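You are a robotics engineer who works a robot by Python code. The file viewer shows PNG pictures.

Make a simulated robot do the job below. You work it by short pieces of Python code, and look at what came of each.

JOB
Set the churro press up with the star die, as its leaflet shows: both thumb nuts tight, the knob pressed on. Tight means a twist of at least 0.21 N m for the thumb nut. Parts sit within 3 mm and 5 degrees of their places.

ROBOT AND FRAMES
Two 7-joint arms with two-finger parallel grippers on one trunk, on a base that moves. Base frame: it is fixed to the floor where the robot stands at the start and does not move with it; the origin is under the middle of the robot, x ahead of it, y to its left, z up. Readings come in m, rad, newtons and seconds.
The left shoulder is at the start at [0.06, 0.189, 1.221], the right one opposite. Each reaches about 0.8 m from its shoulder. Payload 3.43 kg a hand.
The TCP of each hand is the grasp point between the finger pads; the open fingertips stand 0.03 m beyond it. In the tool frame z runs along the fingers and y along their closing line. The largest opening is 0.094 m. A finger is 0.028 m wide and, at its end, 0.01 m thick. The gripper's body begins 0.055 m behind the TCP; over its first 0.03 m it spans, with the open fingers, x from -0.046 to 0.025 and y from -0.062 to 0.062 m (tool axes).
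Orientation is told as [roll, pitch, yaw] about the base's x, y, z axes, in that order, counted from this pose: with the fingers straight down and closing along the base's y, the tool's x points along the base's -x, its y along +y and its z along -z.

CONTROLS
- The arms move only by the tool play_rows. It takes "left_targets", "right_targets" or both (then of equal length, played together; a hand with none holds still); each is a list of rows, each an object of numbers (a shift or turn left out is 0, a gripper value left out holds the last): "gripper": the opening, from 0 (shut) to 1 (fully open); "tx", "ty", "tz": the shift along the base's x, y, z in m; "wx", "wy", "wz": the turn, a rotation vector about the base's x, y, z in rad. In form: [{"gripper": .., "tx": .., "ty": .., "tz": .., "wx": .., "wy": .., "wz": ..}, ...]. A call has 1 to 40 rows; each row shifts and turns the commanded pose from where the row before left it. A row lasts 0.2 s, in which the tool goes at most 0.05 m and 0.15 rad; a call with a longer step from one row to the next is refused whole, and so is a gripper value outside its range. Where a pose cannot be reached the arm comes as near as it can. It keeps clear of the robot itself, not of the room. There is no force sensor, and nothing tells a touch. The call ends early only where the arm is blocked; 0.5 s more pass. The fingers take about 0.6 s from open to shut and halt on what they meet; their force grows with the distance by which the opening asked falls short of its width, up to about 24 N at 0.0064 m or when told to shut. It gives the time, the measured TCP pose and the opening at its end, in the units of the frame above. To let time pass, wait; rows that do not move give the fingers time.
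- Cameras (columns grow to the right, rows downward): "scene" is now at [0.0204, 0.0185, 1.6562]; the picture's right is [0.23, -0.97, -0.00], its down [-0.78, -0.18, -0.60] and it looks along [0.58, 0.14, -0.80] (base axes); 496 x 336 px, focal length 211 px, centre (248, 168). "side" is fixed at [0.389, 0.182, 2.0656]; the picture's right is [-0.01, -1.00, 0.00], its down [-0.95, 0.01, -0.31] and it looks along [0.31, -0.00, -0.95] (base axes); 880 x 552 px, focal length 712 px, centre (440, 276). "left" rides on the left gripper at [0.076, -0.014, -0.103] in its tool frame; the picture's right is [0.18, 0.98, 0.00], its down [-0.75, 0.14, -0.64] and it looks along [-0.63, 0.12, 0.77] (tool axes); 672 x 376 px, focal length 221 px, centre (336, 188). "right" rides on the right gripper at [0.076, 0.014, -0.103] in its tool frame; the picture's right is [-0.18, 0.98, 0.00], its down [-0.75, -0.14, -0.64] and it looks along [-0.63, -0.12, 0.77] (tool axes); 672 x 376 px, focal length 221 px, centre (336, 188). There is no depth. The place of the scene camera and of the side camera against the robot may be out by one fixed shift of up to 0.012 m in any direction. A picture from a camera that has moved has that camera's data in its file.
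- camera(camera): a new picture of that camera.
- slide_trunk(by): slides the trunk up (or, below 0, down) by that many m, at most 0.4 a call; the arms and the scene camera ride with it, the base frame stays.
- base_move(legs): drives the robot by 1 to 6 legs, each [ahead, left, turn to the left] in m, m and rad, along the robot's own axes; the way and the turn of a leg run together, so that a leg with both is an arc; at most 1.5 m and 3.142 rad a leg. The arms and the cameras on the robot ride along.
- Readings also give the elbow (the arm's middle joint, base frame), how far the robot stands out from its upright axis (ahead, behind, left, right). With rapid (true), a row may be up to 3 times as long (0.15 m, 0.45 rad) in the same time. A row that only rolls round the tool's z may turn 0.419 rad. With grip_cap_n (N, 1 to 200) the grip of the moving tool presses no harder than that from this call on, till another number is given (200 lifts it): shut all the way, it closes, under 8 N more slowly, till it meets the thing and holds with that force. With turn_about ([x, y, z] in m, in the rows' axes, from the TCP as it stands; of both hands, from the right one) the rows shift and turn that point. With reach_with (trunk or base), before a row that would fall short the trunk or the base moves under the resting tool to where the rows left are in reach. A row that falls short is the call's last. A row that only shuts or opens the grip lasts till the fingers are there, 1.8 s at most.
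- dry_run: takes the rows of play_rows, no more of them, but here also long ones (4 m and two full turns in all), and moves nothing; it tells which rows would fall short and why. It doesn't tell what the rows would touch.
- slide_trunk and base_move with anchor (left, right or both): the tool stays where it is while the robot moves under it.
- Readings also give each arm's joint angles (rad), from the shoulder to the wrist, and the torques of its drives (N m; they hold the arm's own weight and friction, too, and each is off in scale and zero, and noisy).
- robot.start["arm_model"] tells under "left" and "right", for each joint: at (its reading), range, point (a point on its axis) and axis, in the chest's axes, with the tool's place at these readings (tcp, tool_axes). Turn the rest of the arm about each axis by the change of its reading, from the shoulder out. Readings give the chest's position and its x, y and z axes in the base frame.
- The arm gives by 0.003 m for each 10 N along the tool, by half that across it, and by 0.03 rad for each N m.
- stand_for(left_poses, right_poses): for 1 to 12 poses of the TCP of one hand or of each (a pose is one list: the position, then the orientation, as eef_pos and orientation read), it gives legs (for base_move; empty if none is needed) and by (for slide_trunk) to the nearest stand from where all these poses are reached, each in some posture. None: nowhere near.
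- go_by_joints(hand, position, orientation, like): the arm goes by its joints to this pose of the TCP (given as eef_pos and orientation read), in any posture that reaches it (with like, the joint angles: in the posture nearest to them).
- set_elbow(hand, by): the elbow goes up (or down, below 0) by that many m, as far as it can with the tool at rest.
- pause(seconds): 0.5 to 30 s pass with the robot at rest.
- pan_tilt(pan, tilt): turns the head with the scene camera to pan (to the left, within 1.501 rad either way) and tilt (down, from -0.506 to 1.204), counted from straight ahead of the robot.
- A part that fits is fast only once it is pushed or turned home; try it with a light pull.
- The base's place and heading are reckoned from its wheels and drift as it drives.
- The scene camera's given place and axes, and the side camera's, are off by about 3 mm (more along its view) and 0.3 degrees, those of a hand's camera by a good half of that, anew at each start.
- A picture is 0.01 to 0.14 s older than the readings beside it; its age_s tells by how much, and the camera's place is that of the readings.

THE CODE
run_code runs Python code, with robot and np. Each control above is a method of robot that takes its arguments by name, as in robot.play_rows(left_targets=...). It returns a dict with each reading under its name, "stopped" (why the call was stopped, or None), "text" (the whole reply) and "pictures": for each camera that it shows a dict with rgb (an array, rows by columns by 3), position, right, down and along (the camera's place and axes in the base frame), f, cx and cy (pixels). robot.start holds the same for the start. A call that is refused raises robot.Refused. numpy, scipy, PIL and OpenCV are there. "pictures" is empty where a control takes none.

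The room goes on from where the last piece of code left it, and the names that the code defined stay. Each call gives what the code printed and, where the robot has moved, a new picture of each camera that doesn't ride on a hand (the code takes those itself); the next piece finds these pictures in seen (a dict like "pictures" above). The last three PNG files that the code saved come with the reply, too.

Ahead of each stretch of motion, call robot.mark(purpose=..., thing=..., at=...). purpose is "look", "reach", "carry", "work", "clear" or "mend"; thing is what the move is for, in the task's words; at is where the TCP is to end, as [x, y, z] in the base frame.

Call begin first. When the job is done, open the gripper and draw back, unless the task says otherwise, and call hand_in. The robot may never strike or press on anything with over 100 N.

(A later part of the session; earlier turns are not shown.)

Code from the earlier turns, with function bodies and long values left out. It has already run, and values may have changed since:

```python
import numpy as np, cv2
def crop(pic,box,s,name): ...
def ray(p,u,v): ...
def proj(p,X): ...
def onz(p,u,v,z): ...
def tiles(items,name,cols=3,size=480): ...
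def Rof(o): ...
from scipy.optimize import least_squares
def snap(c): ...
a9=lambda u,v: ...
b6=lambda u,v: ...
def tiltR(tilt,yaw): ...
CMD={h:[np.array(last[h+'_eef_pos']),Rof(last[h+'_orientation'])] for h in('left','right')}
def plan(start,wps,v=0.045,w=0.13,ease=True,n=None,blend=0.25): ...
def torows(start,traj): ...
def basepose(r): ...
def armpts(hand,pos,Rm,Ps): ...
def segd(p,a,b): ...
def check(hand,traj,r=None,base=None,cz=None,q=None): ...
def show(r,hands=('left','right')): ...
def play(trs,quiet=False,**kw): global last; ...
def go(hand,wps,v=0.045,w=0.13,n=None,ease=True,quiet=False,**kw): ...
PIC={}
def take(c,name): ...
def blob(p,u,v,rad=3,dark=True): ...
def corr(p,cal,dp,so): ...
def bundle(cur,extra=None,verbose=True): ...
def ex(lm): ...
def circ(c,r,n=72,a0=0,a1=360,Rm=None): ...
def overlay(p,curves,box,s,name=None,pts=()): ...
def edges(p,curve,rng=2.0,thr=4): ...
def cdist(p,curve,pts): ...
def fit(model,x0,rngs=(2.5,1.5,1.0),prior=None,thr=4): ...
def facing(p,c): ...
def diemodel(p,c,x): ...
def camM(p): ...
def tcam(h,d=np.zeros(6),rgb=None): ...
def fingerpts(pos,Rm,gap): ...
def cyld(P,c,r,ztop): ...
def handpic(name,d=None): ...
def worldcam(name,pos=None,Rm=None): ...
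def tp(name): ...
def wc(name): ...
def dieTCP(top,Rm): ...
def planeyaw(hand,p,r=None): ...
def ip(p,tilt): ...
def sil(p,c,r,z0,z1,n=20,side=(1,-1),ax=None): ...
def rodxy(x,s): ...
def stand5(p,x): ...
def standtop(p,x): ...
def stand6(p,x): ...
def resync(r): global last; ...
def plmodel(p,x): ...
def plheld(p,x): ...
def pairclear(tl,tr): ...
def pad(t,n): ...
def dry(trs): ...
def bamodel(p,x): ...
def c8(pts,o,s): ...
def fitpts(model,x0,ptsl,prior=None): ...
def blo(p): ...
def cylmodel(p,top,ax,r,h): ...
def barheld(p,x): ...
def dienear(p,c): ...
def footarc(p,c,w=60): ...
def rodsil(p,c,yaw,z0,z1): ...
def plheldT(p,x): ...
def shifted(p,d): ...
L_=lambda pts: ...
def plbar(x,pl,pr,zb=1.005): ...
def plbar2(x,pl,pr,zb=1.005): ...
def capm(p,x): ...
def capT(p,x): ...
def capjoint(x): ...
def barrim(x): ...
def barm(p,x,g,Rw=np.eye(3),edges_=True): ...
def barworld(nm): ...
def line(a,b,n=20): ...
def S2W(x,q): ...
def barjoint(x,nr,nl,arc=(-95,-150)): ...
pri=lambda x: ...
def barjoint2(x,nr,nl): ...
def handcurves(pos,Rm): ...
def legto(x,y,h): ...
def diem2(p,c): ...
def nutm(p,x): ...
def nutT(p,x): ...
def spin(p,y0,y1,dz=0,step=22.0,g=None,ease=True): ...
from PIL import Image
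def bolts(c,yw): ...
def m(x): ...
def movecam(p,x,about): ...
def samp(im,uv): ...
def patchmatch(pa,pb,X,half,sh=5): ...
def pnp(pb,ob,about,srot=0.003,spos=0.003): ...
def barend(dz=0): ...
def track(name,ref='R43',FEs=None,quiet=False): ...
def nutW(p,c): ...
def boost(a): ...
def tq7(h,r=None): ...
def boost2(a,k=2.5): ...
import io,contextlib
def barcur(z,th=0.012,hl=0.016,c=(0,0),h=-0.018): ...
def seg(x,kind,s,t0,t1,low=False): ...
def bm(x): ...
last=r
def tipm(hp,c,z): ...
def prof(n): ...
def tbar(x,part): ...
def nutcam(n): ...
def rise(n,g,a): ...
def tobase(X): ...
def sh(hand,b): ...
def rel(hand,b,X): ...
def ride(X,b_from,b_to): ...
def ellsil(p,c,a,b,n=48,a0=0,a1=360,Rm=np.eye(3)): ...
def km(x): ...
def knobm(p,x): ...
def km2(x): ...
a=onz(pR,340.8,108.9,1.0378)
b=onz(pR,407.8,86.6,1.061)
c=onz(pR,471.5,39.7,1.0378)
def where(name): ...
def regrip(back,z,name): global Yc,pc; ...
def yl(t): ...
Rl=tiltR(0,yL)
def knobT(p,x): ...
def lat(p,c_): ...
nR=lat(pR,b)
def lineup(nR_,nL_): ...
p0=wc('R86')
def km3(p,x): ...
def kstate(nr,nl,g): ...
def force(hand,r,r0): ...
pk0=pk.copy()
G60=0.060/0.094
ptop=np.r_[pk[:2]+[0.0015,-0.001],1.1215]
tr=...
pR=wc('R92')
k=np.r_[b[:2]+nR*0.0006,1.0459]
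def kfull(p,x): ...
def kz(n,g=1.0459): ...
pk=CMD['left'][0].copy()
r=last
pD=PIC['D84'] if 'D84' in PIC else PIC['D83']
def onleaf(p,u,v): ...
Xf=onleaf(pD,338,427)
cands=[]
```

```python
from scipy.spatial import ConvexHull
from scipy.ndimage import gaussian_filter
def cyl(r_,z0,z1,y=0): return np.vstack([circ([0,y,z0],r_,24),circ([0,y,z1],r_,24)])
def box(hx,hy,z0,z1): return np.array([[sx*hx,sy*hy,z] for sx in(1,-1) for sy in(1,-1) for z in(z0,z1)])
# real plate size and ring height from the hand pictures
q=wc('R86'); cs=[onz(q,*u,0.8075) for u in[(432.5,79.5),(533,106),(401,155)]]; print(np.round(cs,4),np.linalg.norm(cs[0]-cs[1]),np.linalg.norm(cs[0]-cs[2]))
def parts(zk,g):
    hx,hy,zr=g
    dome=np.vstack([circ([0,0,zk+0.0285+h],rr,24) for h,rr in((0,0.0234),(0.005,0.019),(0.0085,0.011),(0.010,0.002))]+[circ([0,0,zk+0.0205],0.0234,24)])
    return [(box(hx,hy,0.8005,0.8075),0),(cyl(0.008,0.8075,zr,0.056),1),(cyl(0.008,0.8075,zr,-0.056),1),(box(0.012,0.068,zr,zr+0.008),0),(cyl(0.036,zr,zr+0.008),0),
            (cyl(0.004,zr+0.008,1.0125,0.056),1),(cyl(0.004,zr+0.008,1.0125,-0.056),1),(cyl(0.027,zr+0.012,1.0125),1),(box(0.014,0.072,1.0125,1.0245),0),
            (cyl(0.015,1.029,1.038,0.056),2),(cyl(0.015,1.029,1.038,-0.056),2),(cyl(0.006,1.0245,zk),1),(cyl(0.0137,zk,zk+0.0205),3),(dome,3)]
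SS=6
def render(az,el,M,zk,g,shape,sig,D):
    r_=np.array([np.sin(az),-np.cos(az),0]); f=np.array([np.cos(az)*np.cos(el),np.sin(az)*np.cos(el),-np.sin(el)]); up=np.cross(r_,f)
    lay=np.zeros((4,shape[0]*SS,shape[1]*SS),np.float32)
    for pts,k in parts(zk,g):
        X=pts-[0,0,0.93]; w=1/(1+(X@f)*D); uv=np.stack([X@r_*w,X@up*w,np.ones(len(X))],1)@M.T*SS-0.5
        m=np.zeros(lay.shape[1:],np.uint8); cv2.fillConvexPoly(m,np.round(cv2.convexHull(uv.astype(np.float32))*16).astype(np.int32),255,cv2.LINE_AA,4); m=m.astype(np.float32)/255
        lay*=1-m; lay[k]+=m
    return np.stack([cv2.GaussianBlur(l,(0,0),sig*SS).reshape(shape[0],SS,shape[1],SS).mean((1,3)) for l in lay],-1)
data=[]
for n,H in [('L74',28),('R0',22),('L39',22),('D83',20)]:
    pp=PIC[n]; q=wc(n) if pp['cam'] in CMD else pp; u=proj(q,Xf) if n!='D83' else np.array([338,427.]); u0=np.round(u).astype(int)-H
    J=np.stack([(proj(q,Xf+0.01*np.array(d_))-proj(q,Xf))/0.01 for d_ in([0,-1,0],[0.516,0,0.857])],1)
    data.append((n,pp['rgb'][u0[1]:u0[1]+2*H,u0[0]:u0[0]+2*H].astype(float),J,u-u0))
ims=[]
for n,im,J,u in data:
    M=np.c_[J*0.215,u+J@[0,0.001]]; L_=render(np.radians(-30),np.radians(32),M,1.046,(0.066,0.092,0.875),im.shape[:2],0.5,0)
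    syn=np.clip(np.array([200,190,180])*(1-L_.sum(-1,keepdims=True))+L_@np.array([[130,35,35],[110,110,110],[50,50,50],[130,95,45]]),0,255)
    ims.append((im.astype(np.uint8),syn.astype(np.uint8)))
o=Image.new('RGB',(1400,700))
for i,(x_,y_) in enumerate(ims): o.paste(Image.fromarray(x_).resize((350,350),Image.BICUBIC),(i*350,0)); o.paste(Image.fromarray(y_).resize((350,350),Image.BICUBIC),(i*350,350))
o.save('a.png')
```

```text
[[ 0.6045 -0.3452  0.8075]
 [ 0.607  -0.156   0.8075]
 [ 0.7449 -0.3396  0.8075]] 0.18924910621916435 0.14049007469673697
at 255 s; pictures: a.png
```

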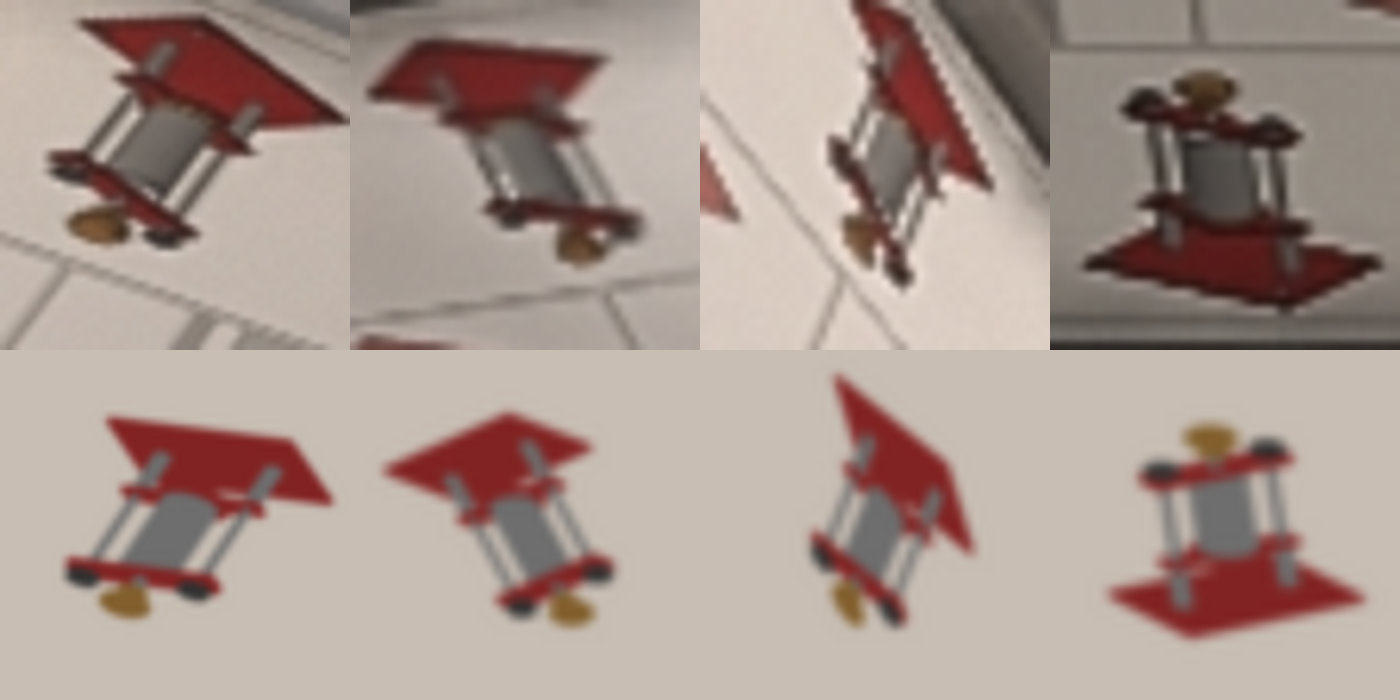

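```python
import time
res={}; outs=[]
for n,im,J,u in data:
    t0=time.time()
    def unpack(x): return x[0],x[1],np.c_[J@(np.eye(2)*0.24+x[2:6].reshape(2,2)),u+x[6:8]],x[8],(0.070,0.095,x[9]),x[10],x[11]
    def resid(x,mask,sm,ret=False):
        az,el,M,zk,g,sig,D=unpack(x); L_=render(az,el,M,zk,g,im.shape[:2],np.hypot(sig,sm),D)
        Y=gaussian_filter(im,(sm,sm,0)) if sm else im
        yy,xx=np.mgrid[:im.shape[0],:im.shape[1]]; bg=1-L_.sum(-1)
        A=np.concatenate([L_,bg[...,None],(bg*(yy-20)/20)[...,None],(bg*(xx-20)/20)[...,None]],-1)
        co=np.linalg.lstsq(A[mask],Y[mask],rcond=None)[0]
        return (A@co) if ret else np.r_[(A[mask]@co-Y[mask]).ravel(),(x[11]-0.5)*20,(x[0]-0.5)*300,(x[1]-0.5)*300]
    x=np.array([0.5,0.5,0,0,0,0,0,0,1.046,0.875,0.55,0.3])
    # start: centre the red mass
    red=np.clip(im[...,0]-im[...,1]-25,0,None); az,el,M,zk,g,sig,D=unpack(x); L_=render(az,el,M,zk,g,im.shape[:2],0.6,D)
    from scipy.signal import fftconvolve
    cc_=fftconvolve(red,L_[::-1,::-1,0],'same'); iy,ix=np.unravel_index(cc_.argmax(),cc_.shape); x[6:8]=[ix-im.shape[1]//2,iy-im.shape[0]//2]
    step=np.array([.01,.01,.003,.003,.003,.003,.08,.08,.001,.001,.03,.1])
    for sm in(1.5,0.7,0):
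        az,el,M,zk,g,sig,D=unpack(x); mask=render(az,el,M,zk,g,im.shape[:2],1.0+sm,D).sum(-1)>0.02
        def jac(x): return np.stack([(resid(x+step*e,mask,sm)-resid(x-step*e,mask,sm))/(2*s_) for e,s_ in zip(np.eye(12),step)],1)
        s=least_squares(lambda x:resid(x,mask,sm),x,jac=jac,x_scale=step,max_nfev=10); x=s.x
    sd=np.sqrt(np.diag(np.linalg.pinv(s.jac.T@s.jac)))*np.std(s.fun)*2.5
    print(n,'az,el',np.round(np.degrees(x[:2]),1),'knob z %.4f +- %.4f'%(x[8],sd[8]),'ring',round(x[9],3),'sig',round(x[10],2),'D',round(x[11],2),'rms',round(np.std(s.fun),1),round(time.time()-t0))
    outs.append((im.astype(np.uint8),np.clip(resid(x,mask,0,True),0,255).astype(np.uint8))); res[n]=x
o=Image.new('RGB',(1400,700))
for i,(x_,y_) in enumerate(outs): o.paste(Image.fromarray(x_).resize((350,350),Image.BICUBIC),(i*350,0)); o.paste(Image.fromarray(y_).resize((350,350),Image.BICUBIC),(i*350,350))
o.save('a.png')
```

```text
L74 az,el [36.5 30.6] knob z 1.0471 +- 0.0007 ring 0.874 sig 0.35 D 0.35 rms 13.6 13
R0 az,el [35.1 31.7] knob z 1.0468 +- 0.0011 ring 0.876 sig 0.48 D 0.2 rms 12.2 6
L39 az,el [34.7 29.1] knob z 1.0471 +- 0.0011 ring 0.874 sig -0.23 D 0.4 rms 14.2 6
D83 az,el [36.3 31.6] knob z 1.0479 +- 0.0011 ring 0.875 sig -0.02 D 0.13 rms 12.5 6
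at 255 s; pictures: a.png
```

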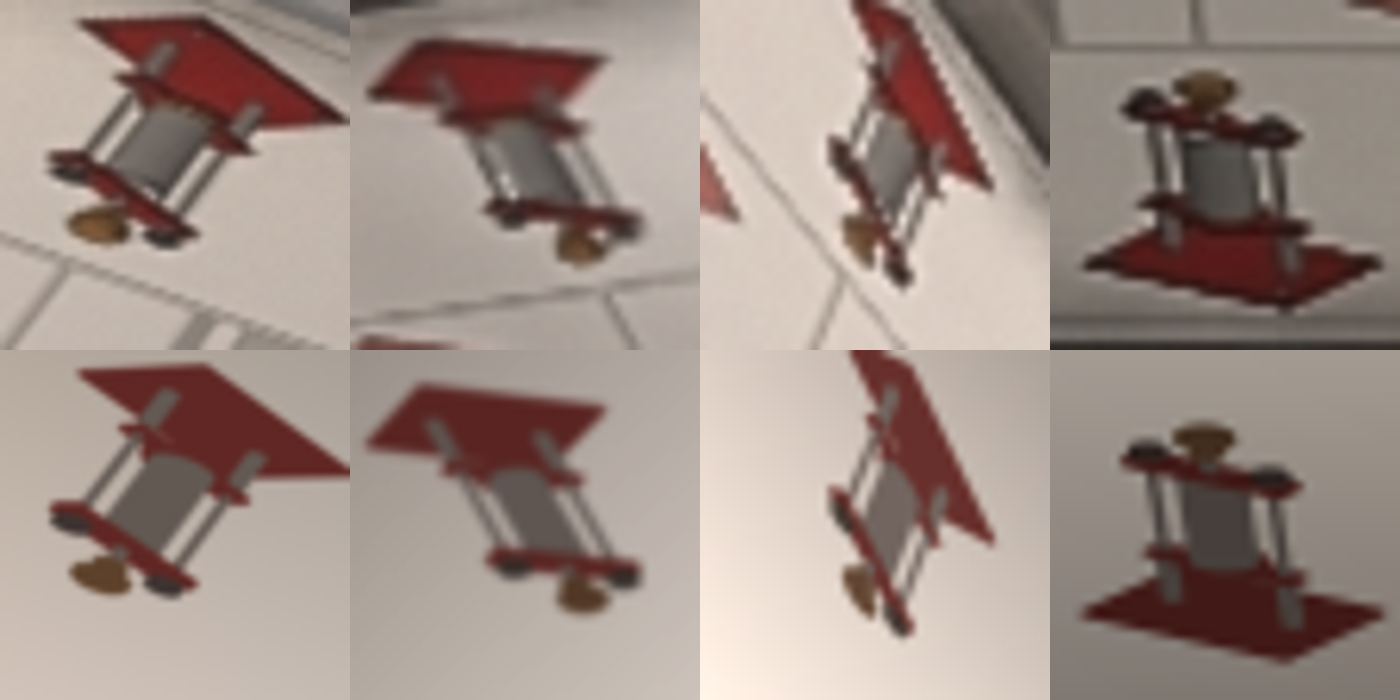

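```python
pg=np.array([0.6765,-0.2503,1.094]); pcur=CMD['left'][0].copy()
tr=[(pcur+[-0.001,0.002,0.004],Rl,None),(np.r_[pg[:2],1.119],Rl,G60),(np.r_[pg[:2],1.108],Rl,None),(np.r_[pg[:2],1.098],Rl,None),(pg,Rl,None)]
assert dry({'left':tr})
robot.mark(purpose='reach',thing='knob',at=pg.tolist())
r=play({'left':tr}); take('left','L94'); take('right','R94'); hl=handpic('L94')
g0=np.array([0,0,0.0195,0.0239])
kt,_=fit(lambda x:knobT(hl,x)[1:]+[(hl,circ(x[:3],x[3],20,70,110)),(hl,circ(x[:3],x[3],20,250,290))],g0,rngs=(3,2,1.0),prior=lambda x:(x-g0)/[0.003,0.003,0.0005,0.0002])
overlay(hl,[cv for _,cv in knobT(hl,kt)]+[circ(kt[:3],kt[3],30,70,290)],(260,80,410,220),6,'a.png'); print(Rl@kt[:3])
```

```text
every row is in reach
left [0.6765, -0.2495, 1.0937] [0.002, -0.006, -0.602] gap 0.0602 
  q [-1.042, 1.042, -0.024, 1.353, -0.003, 0.766, 0.483] tq [0.24, -12.02, -8.02, -3.42, 0.08, 0.05, 0.09] elb [0.575, -0.0555, 1.4714]
  cmd [ 0.6765 -0.2503  1.094 ] [ 0.      0.     -0.6005]  diff [ 0.      0.0008 -0.0003] [-0.0017 -0.0061 -0.0015]
t 255.9 stopped None base [0.3639, 0.009, -0.042] chest [0.3716, 0.0083, 1.3354]
fit [0.0017 0.0006 0.0196 0.0239] sd mm [0.28 0.08 0.46 0.1 ] rms px [(26, 0.49), (15, 0.52), (15, 0.49)]
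[-0.001   0.0014 -0.0196]
at 256 s; pictures: scene, side, a.png
```

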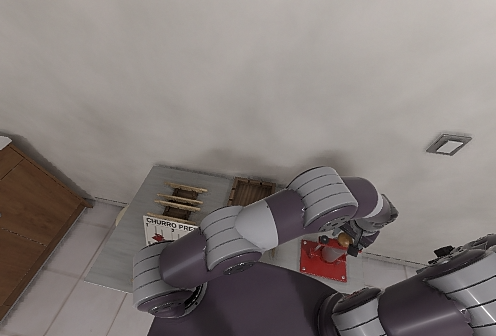

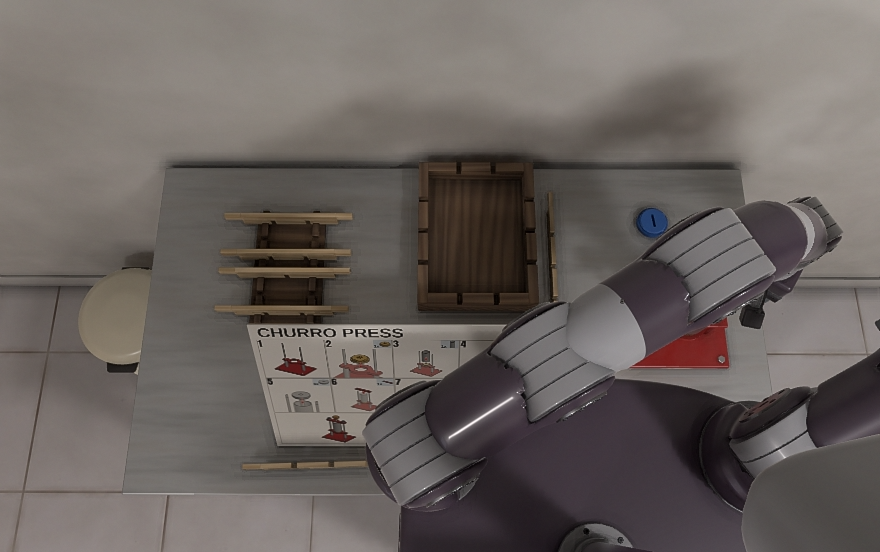

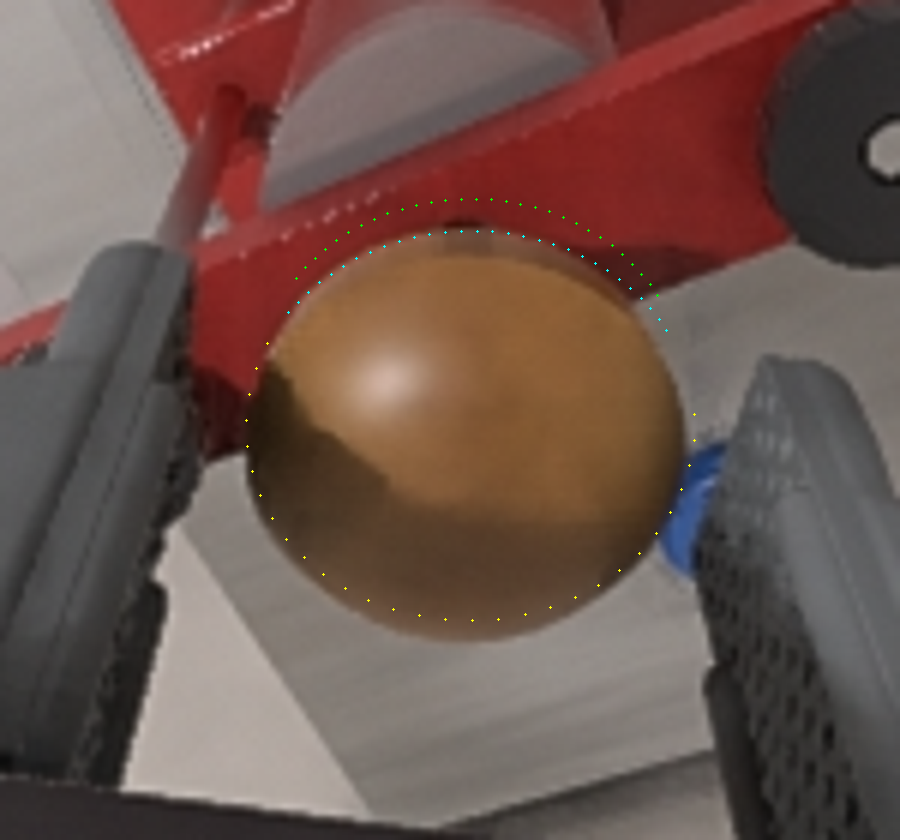

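```python
robot.mark(purpose='work',thing='knob',at=[0.6765,-0.25,1.094])
r=play({'left':[(pg,Rl,0.0)]+[(pg+[0,0,dz],Rl,None) for dz in (0.004,0.011,0.019,0.025)]})
take('left','L95'); take('right','R95')
print('force',np.round(force('left',r,PIC['L92']['r']),1))
o=Image.new('RGB',(1456,1120))
for i,n in enumerate(['R86','R95']):
    o.paste(overlay(wc(n),[circ(b,0.0045,16)],(520,200,650,320),5.6),(i*728,0))
for i,n in enumerate(['L86','L95']):
    o.paste(Image.fromarray(PIC[n]['rgb']).crop((270,80,400,160)).resize((728,448),Image.BICUBIC),(i*728,672))
o.save('a.png')
```

```text
left [0.6758, -0.2492, 1.119] [-0.002, -0.003, -0.6] gap 0.0456 
  q [-1.04, 0.991, -0.035, 1.372, 0.0, 0.808, 0.478] tq [0.65, -12.35, -8.55, -3.6, -0.07, 0.32, 0.06] elb [0.5702, -0.0535, 1.4867]
  cmd [ 0.6765 -0.2503  1.119 ] [ 0.      0.     -0.6005]  diff [-0.0007  0.0011  0.    ] [-0.0033 -0.0013  0.0005]
t 257.5 stopped None base [0.3639, 0.0089, -0.042] chest [0.3718, 0.0079, 1.3354]
force [-0.2  1.9  2.7]
at 258 s; pictures: scene, side, a.png
```

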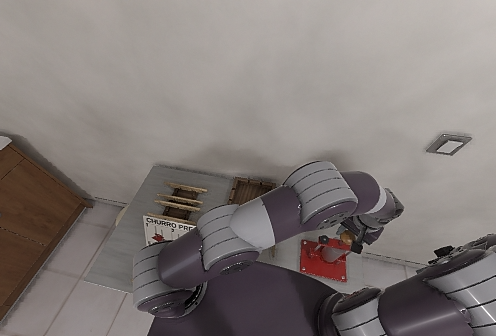

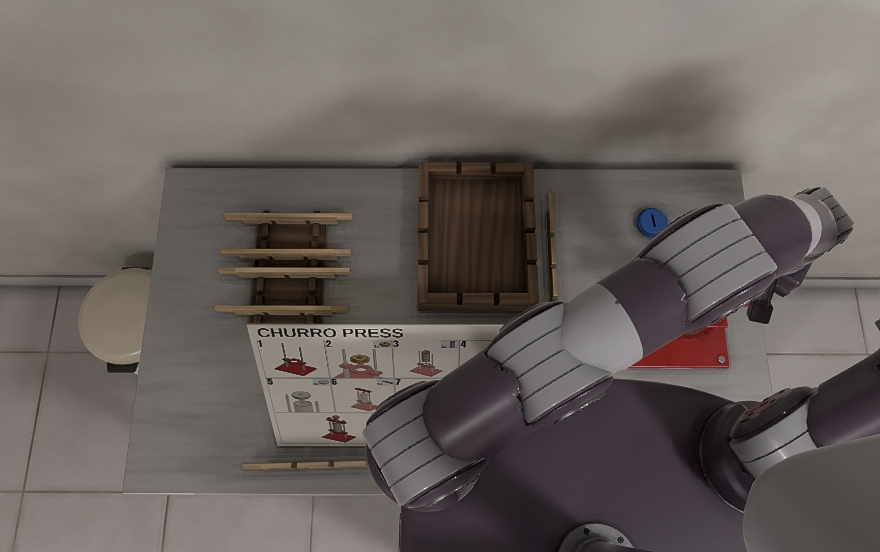

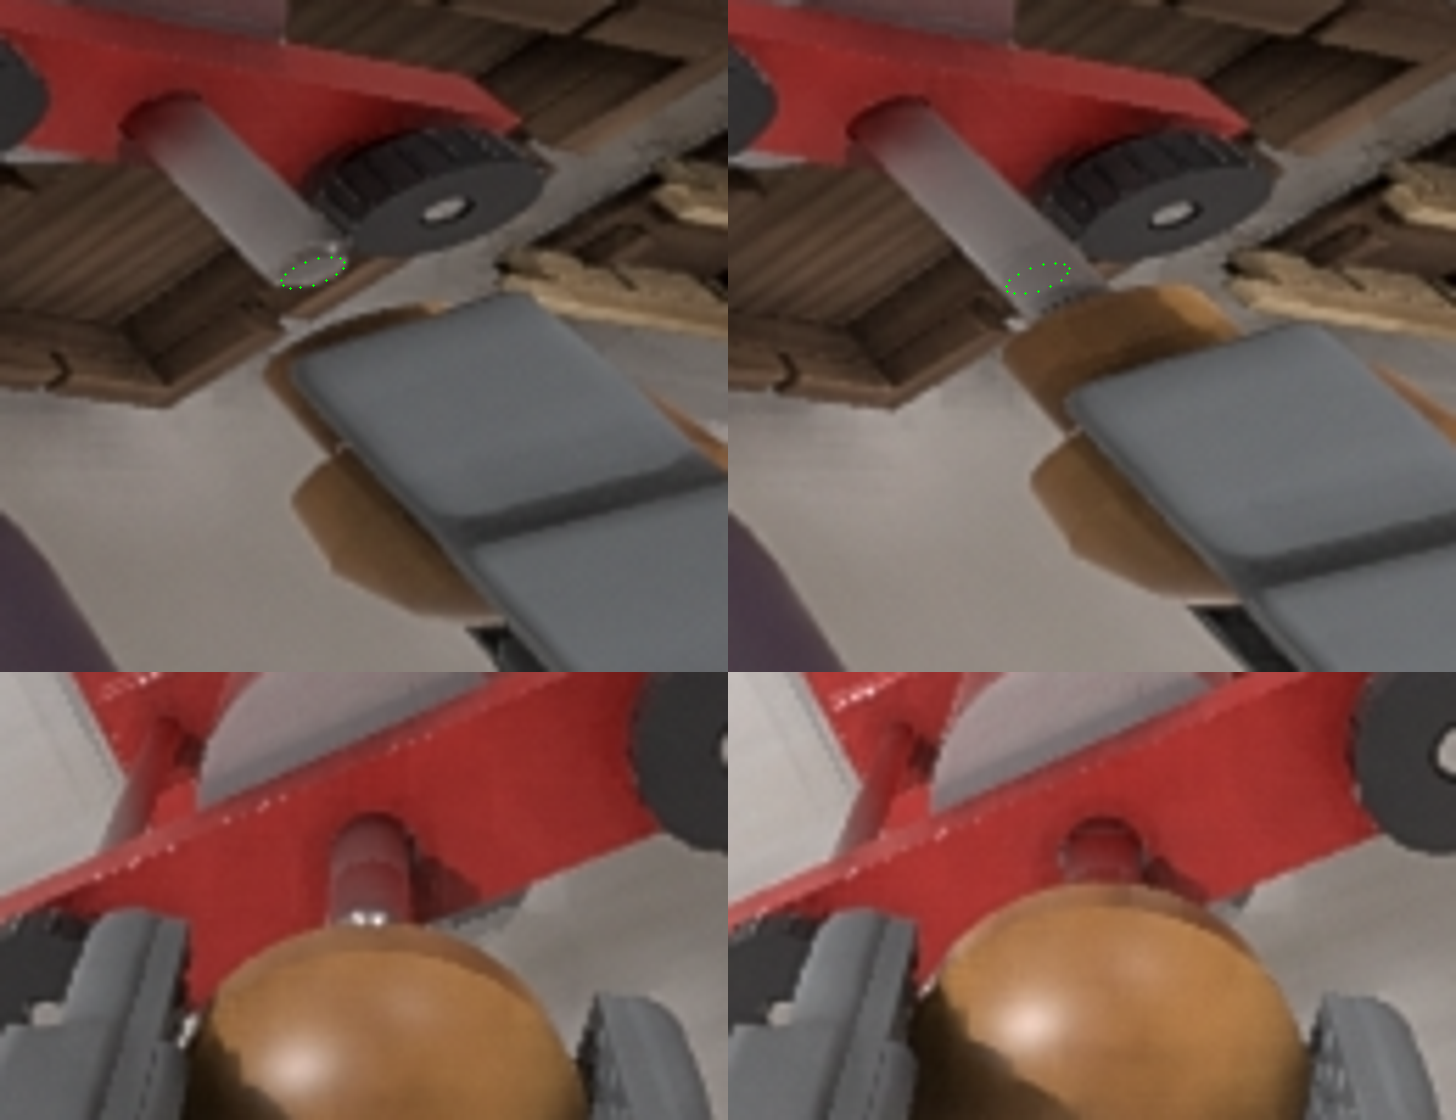

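```python
r=play({'left':[(pg+[0,0,dz],Rl,None) for dz in (0.018,0.008,0.0,-0.005)]})
print('force',np.round(force('left',r,PIC['L94']['r']),1))
PE=np.array([0.63,-0.10,1.17]); G80=0.075/0.094
robot.mark(purpose='clear',thing='knob',at=PE.tolist())
tr=[(pg-[0,0,0.002],Rl,G80)]+plan([pg-[0,0,0.002],Rl],[(pg+[0,0.003,0.055],Rl,None),(PE,Rl,None)],v=0.04)
assert dry({'left':tr})
r=play({'left':tr})
take('right','R96'); take('left','L96'); take('side','D96')
k96=kz('R96')
o=Image.new('RGB',(1400,800)); o.paste(Image.fromarray(PIC['R96']['rgb']).crop((390,60,650,320)).resize((700,700),Image.LANCZOS),(0,0)); o.paste(Image.fromarray(PIC['L96']['rgb']).crop((90,20,350,280)).resize((700,700),Image.LANCZOS),(700,0)); o.save('b.png')
```

```text
left [0.6776, -0.249, 1.0941] [-0.002, -0.003, -0.6] gap 0.0456 
  q [-1.038, 1.056, -0.014, 1.339, 0.0, 0.756, 0.478] tq [-0.25, -8.87, -5.72, -2.34, 0.13, 0.01, 0.1] elb [0.5766, -0.0606, 1.4703]
  cmd [ 0.6765 -0.2503  1.089 ] [ 0.      0.     -0.6005]  diff [0.0011 0.0013 0.0051] [-0.0033 -0.0013  0.0005]
t 258.5 stopped None base [0.3639, 0.0089, -0.042] chest [0.3711, 0.0093, 1.3431]
force [-0.5 -0.9 -6.6]
every row is in reach
left [0.6298, -0.0988, 1.1685] [-0.002, -0.005, -0.6] gap 0.0749 
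  q [-0.955, 0.461, 0.152, 2.025, 0.0, 0.496, 0.394] tq [0.03, -7.56, -6.44, -2.76, -0.04, 0.17, 0.1] elb [0.5388, 0.039, 1.5953]
  cmd [ 0.63 -0.1   1.17] [ 0.      0.     -0.6005]  diff [-0.0002  0.0012 -0.0015] [-0.0045 -0.003   0.0005]
t 260.6 stopped None base [0.3639, 0.0089, -0.042] chest [0.3711, 0.0098, 1.3428]
fit [-0.0001  1.0464] sd mm [0.13 0.05] rms px [(22, 0.43), (17, 0.66), (24, 0.13)]
at 261 s; pictures: scene, side, a.png, b.png
```

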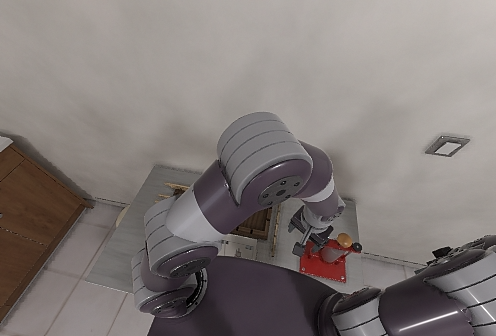

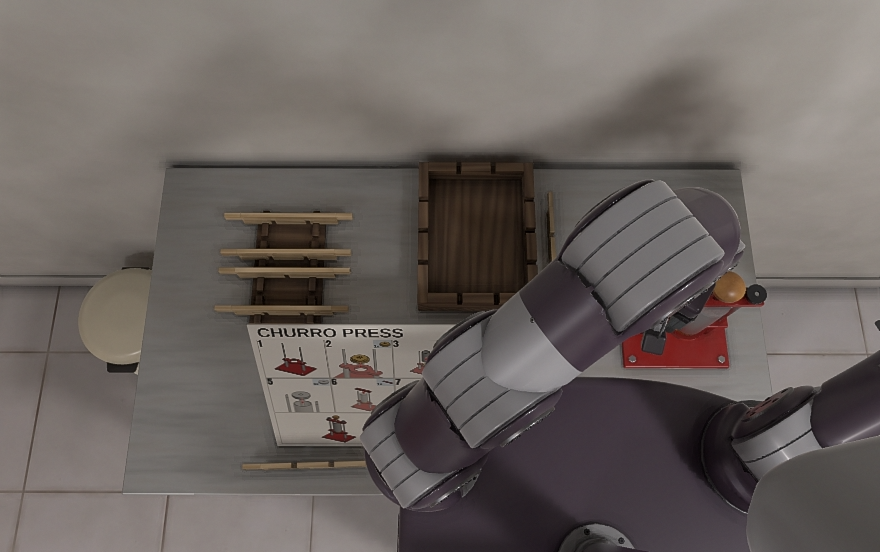

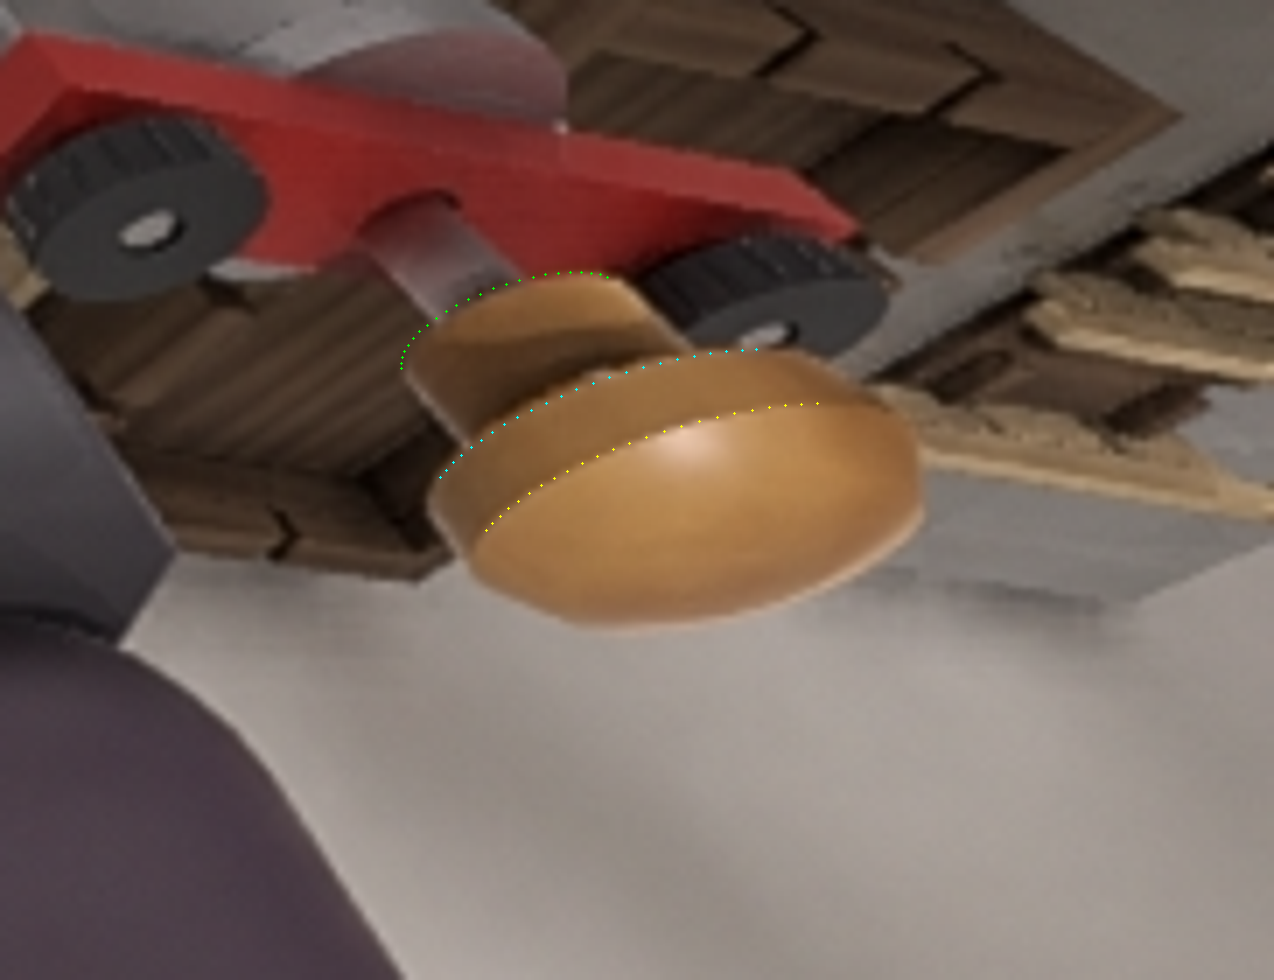

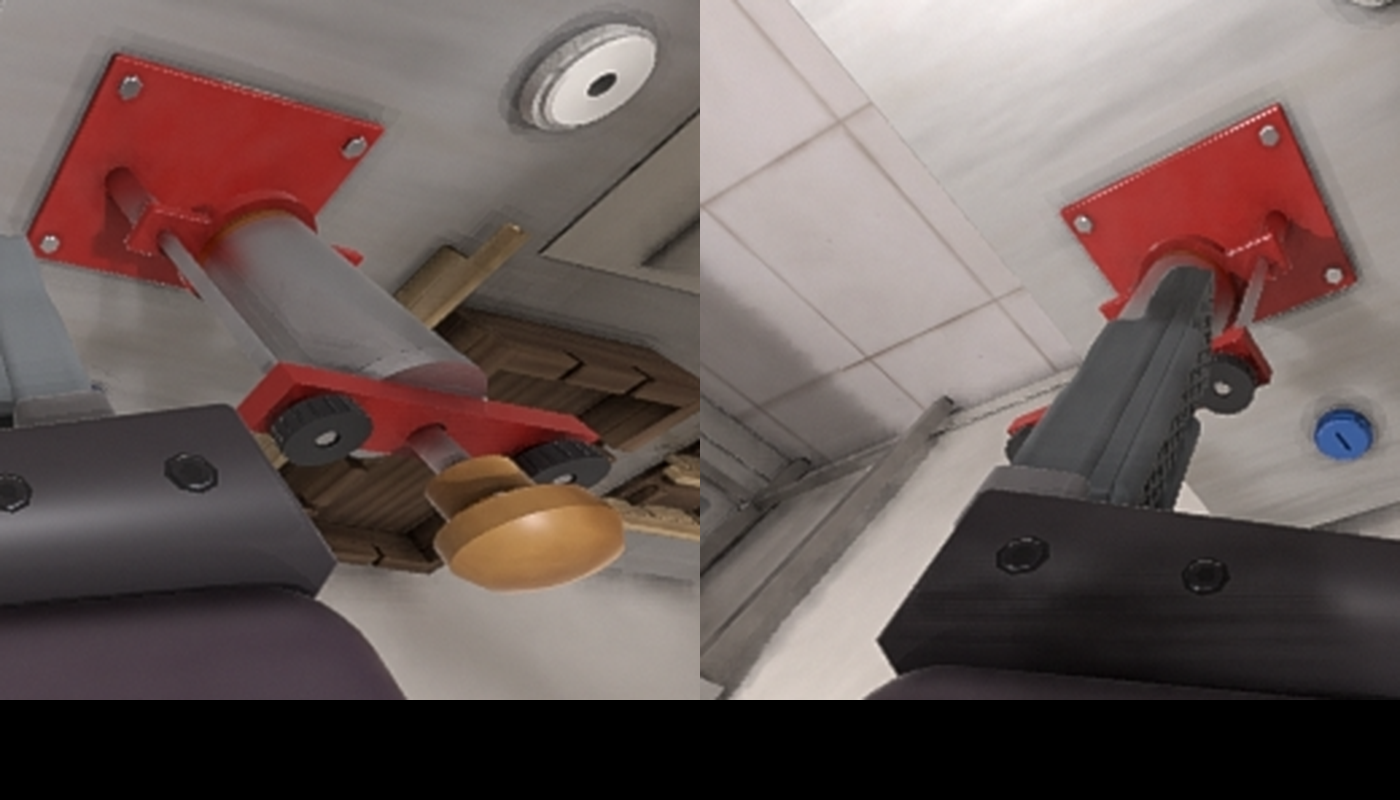

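```python
p=wc('R96'); p0=wc('R86')
tiles([(boost2(q_['rgb']),proj(q_,X-[0,0,0.004]),26) for q_ in(p0,p) for X in(c,a)],'a.png',2,520)
q=wc('L92')
def bar2(x):
    u=(a-c)/np.linalg.norm(a-c); v=np.cross(u,[0,0,1.]); m_=(a+c)/2+v*x[2]; m_[2]=x[0]; u=u+[0,0,x[1]]
    return [(q_,line(m_-v*0.014-u*0.06-[0,0,dz],m_-v*0.014+u*0.06-[0,0,dz],40)) for q_ in(q,p) for dz in(0,0.012)]
xb,_=fit(bar2,[1.0247,0,0],rngs=(2,1.2)); print('bar top',xb[0],'tilt deg',np.degrees(xb[1]))
s0=robot.start['pictures']['side']['rgb']; 
o=Image.new('RGB',(1400,880)); o.paste(Image.fromarray(s0).crop((100,140,800,520)).resize((700,380)),(0,0)); o.paste(Image.fromarray(PIC['D70']['rgb']).crop((100,140,800,520)),(700,0)); o.paste(Image.fromarray(PIC['D86']['rgb']).crop((100,140,800,520)),(0,400)); o.paste(Image.fromarray(PIC['D96']['rgb']).crop((100,140,800,520)),(700,400)); o.save('b.png')
```

```text
fit [ 1.0228 -0.027  -0.0001] sd mm [0.17 1.99 0.08] rms px [(39, 0.33), (38, 0.22), (39, 0.3), (39, 0.27)]
bar top 1.0227743973064463 tilt deg -1.544835470809694
at 261 s; pictures: a.png, b.png
```

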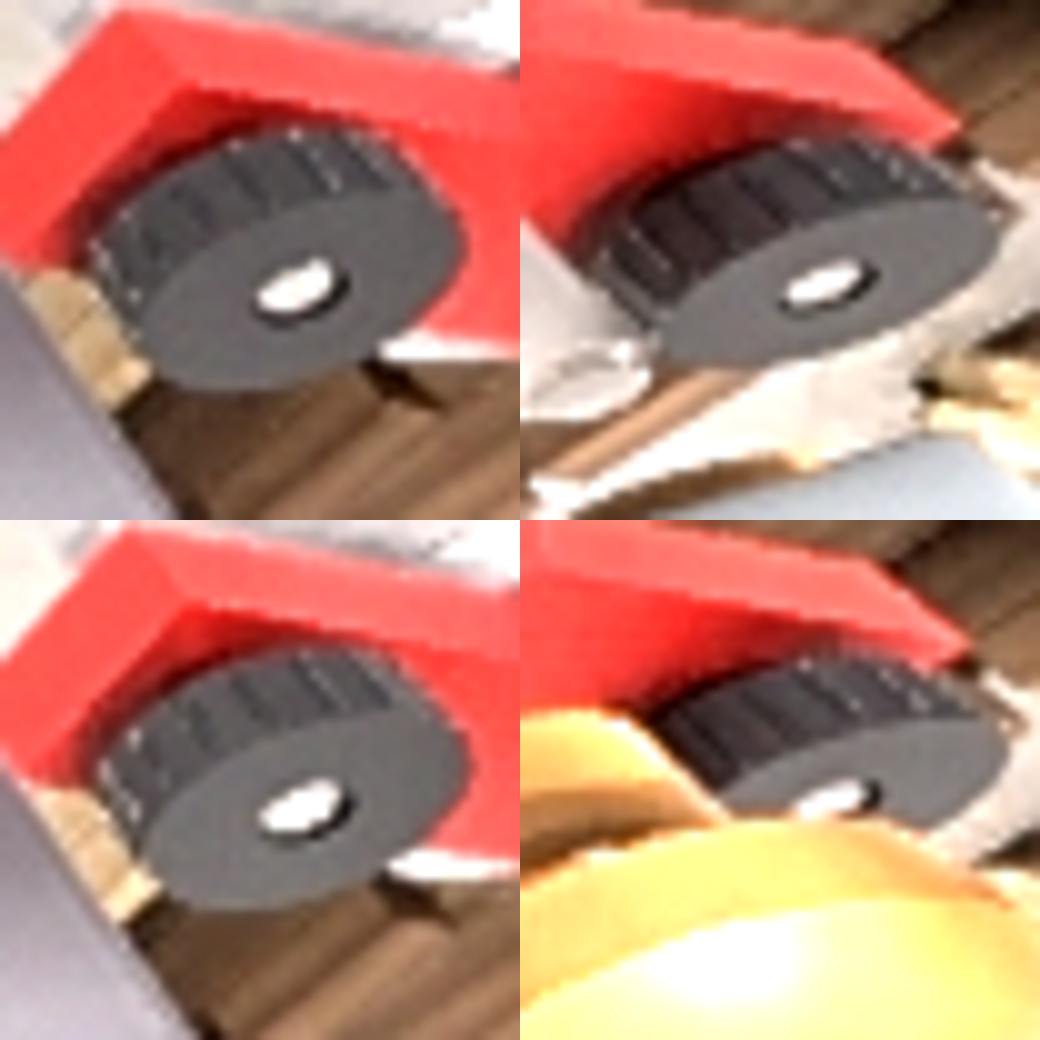

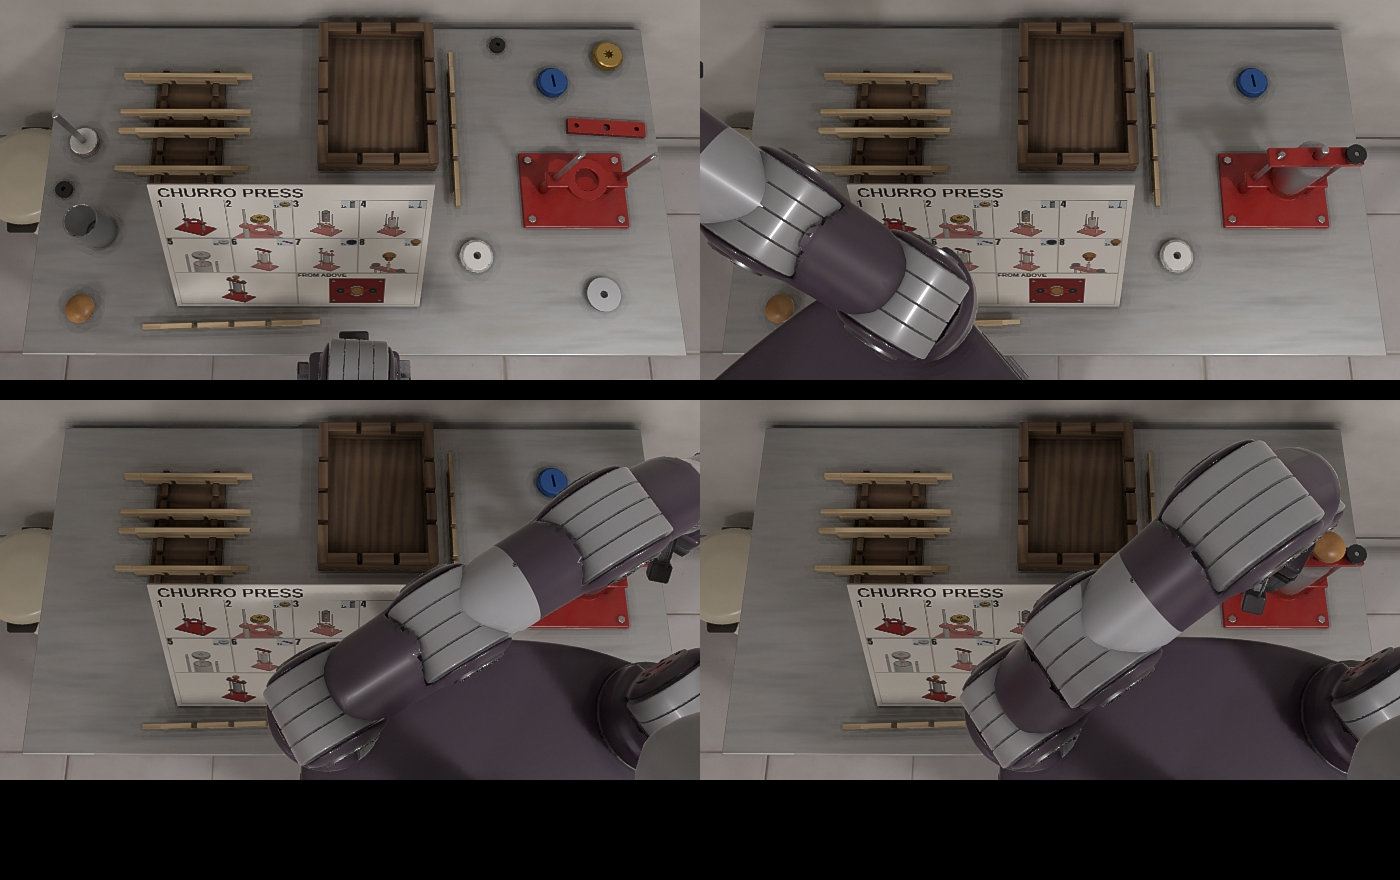

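Request:
hand_in()

```text
Handed in.
```

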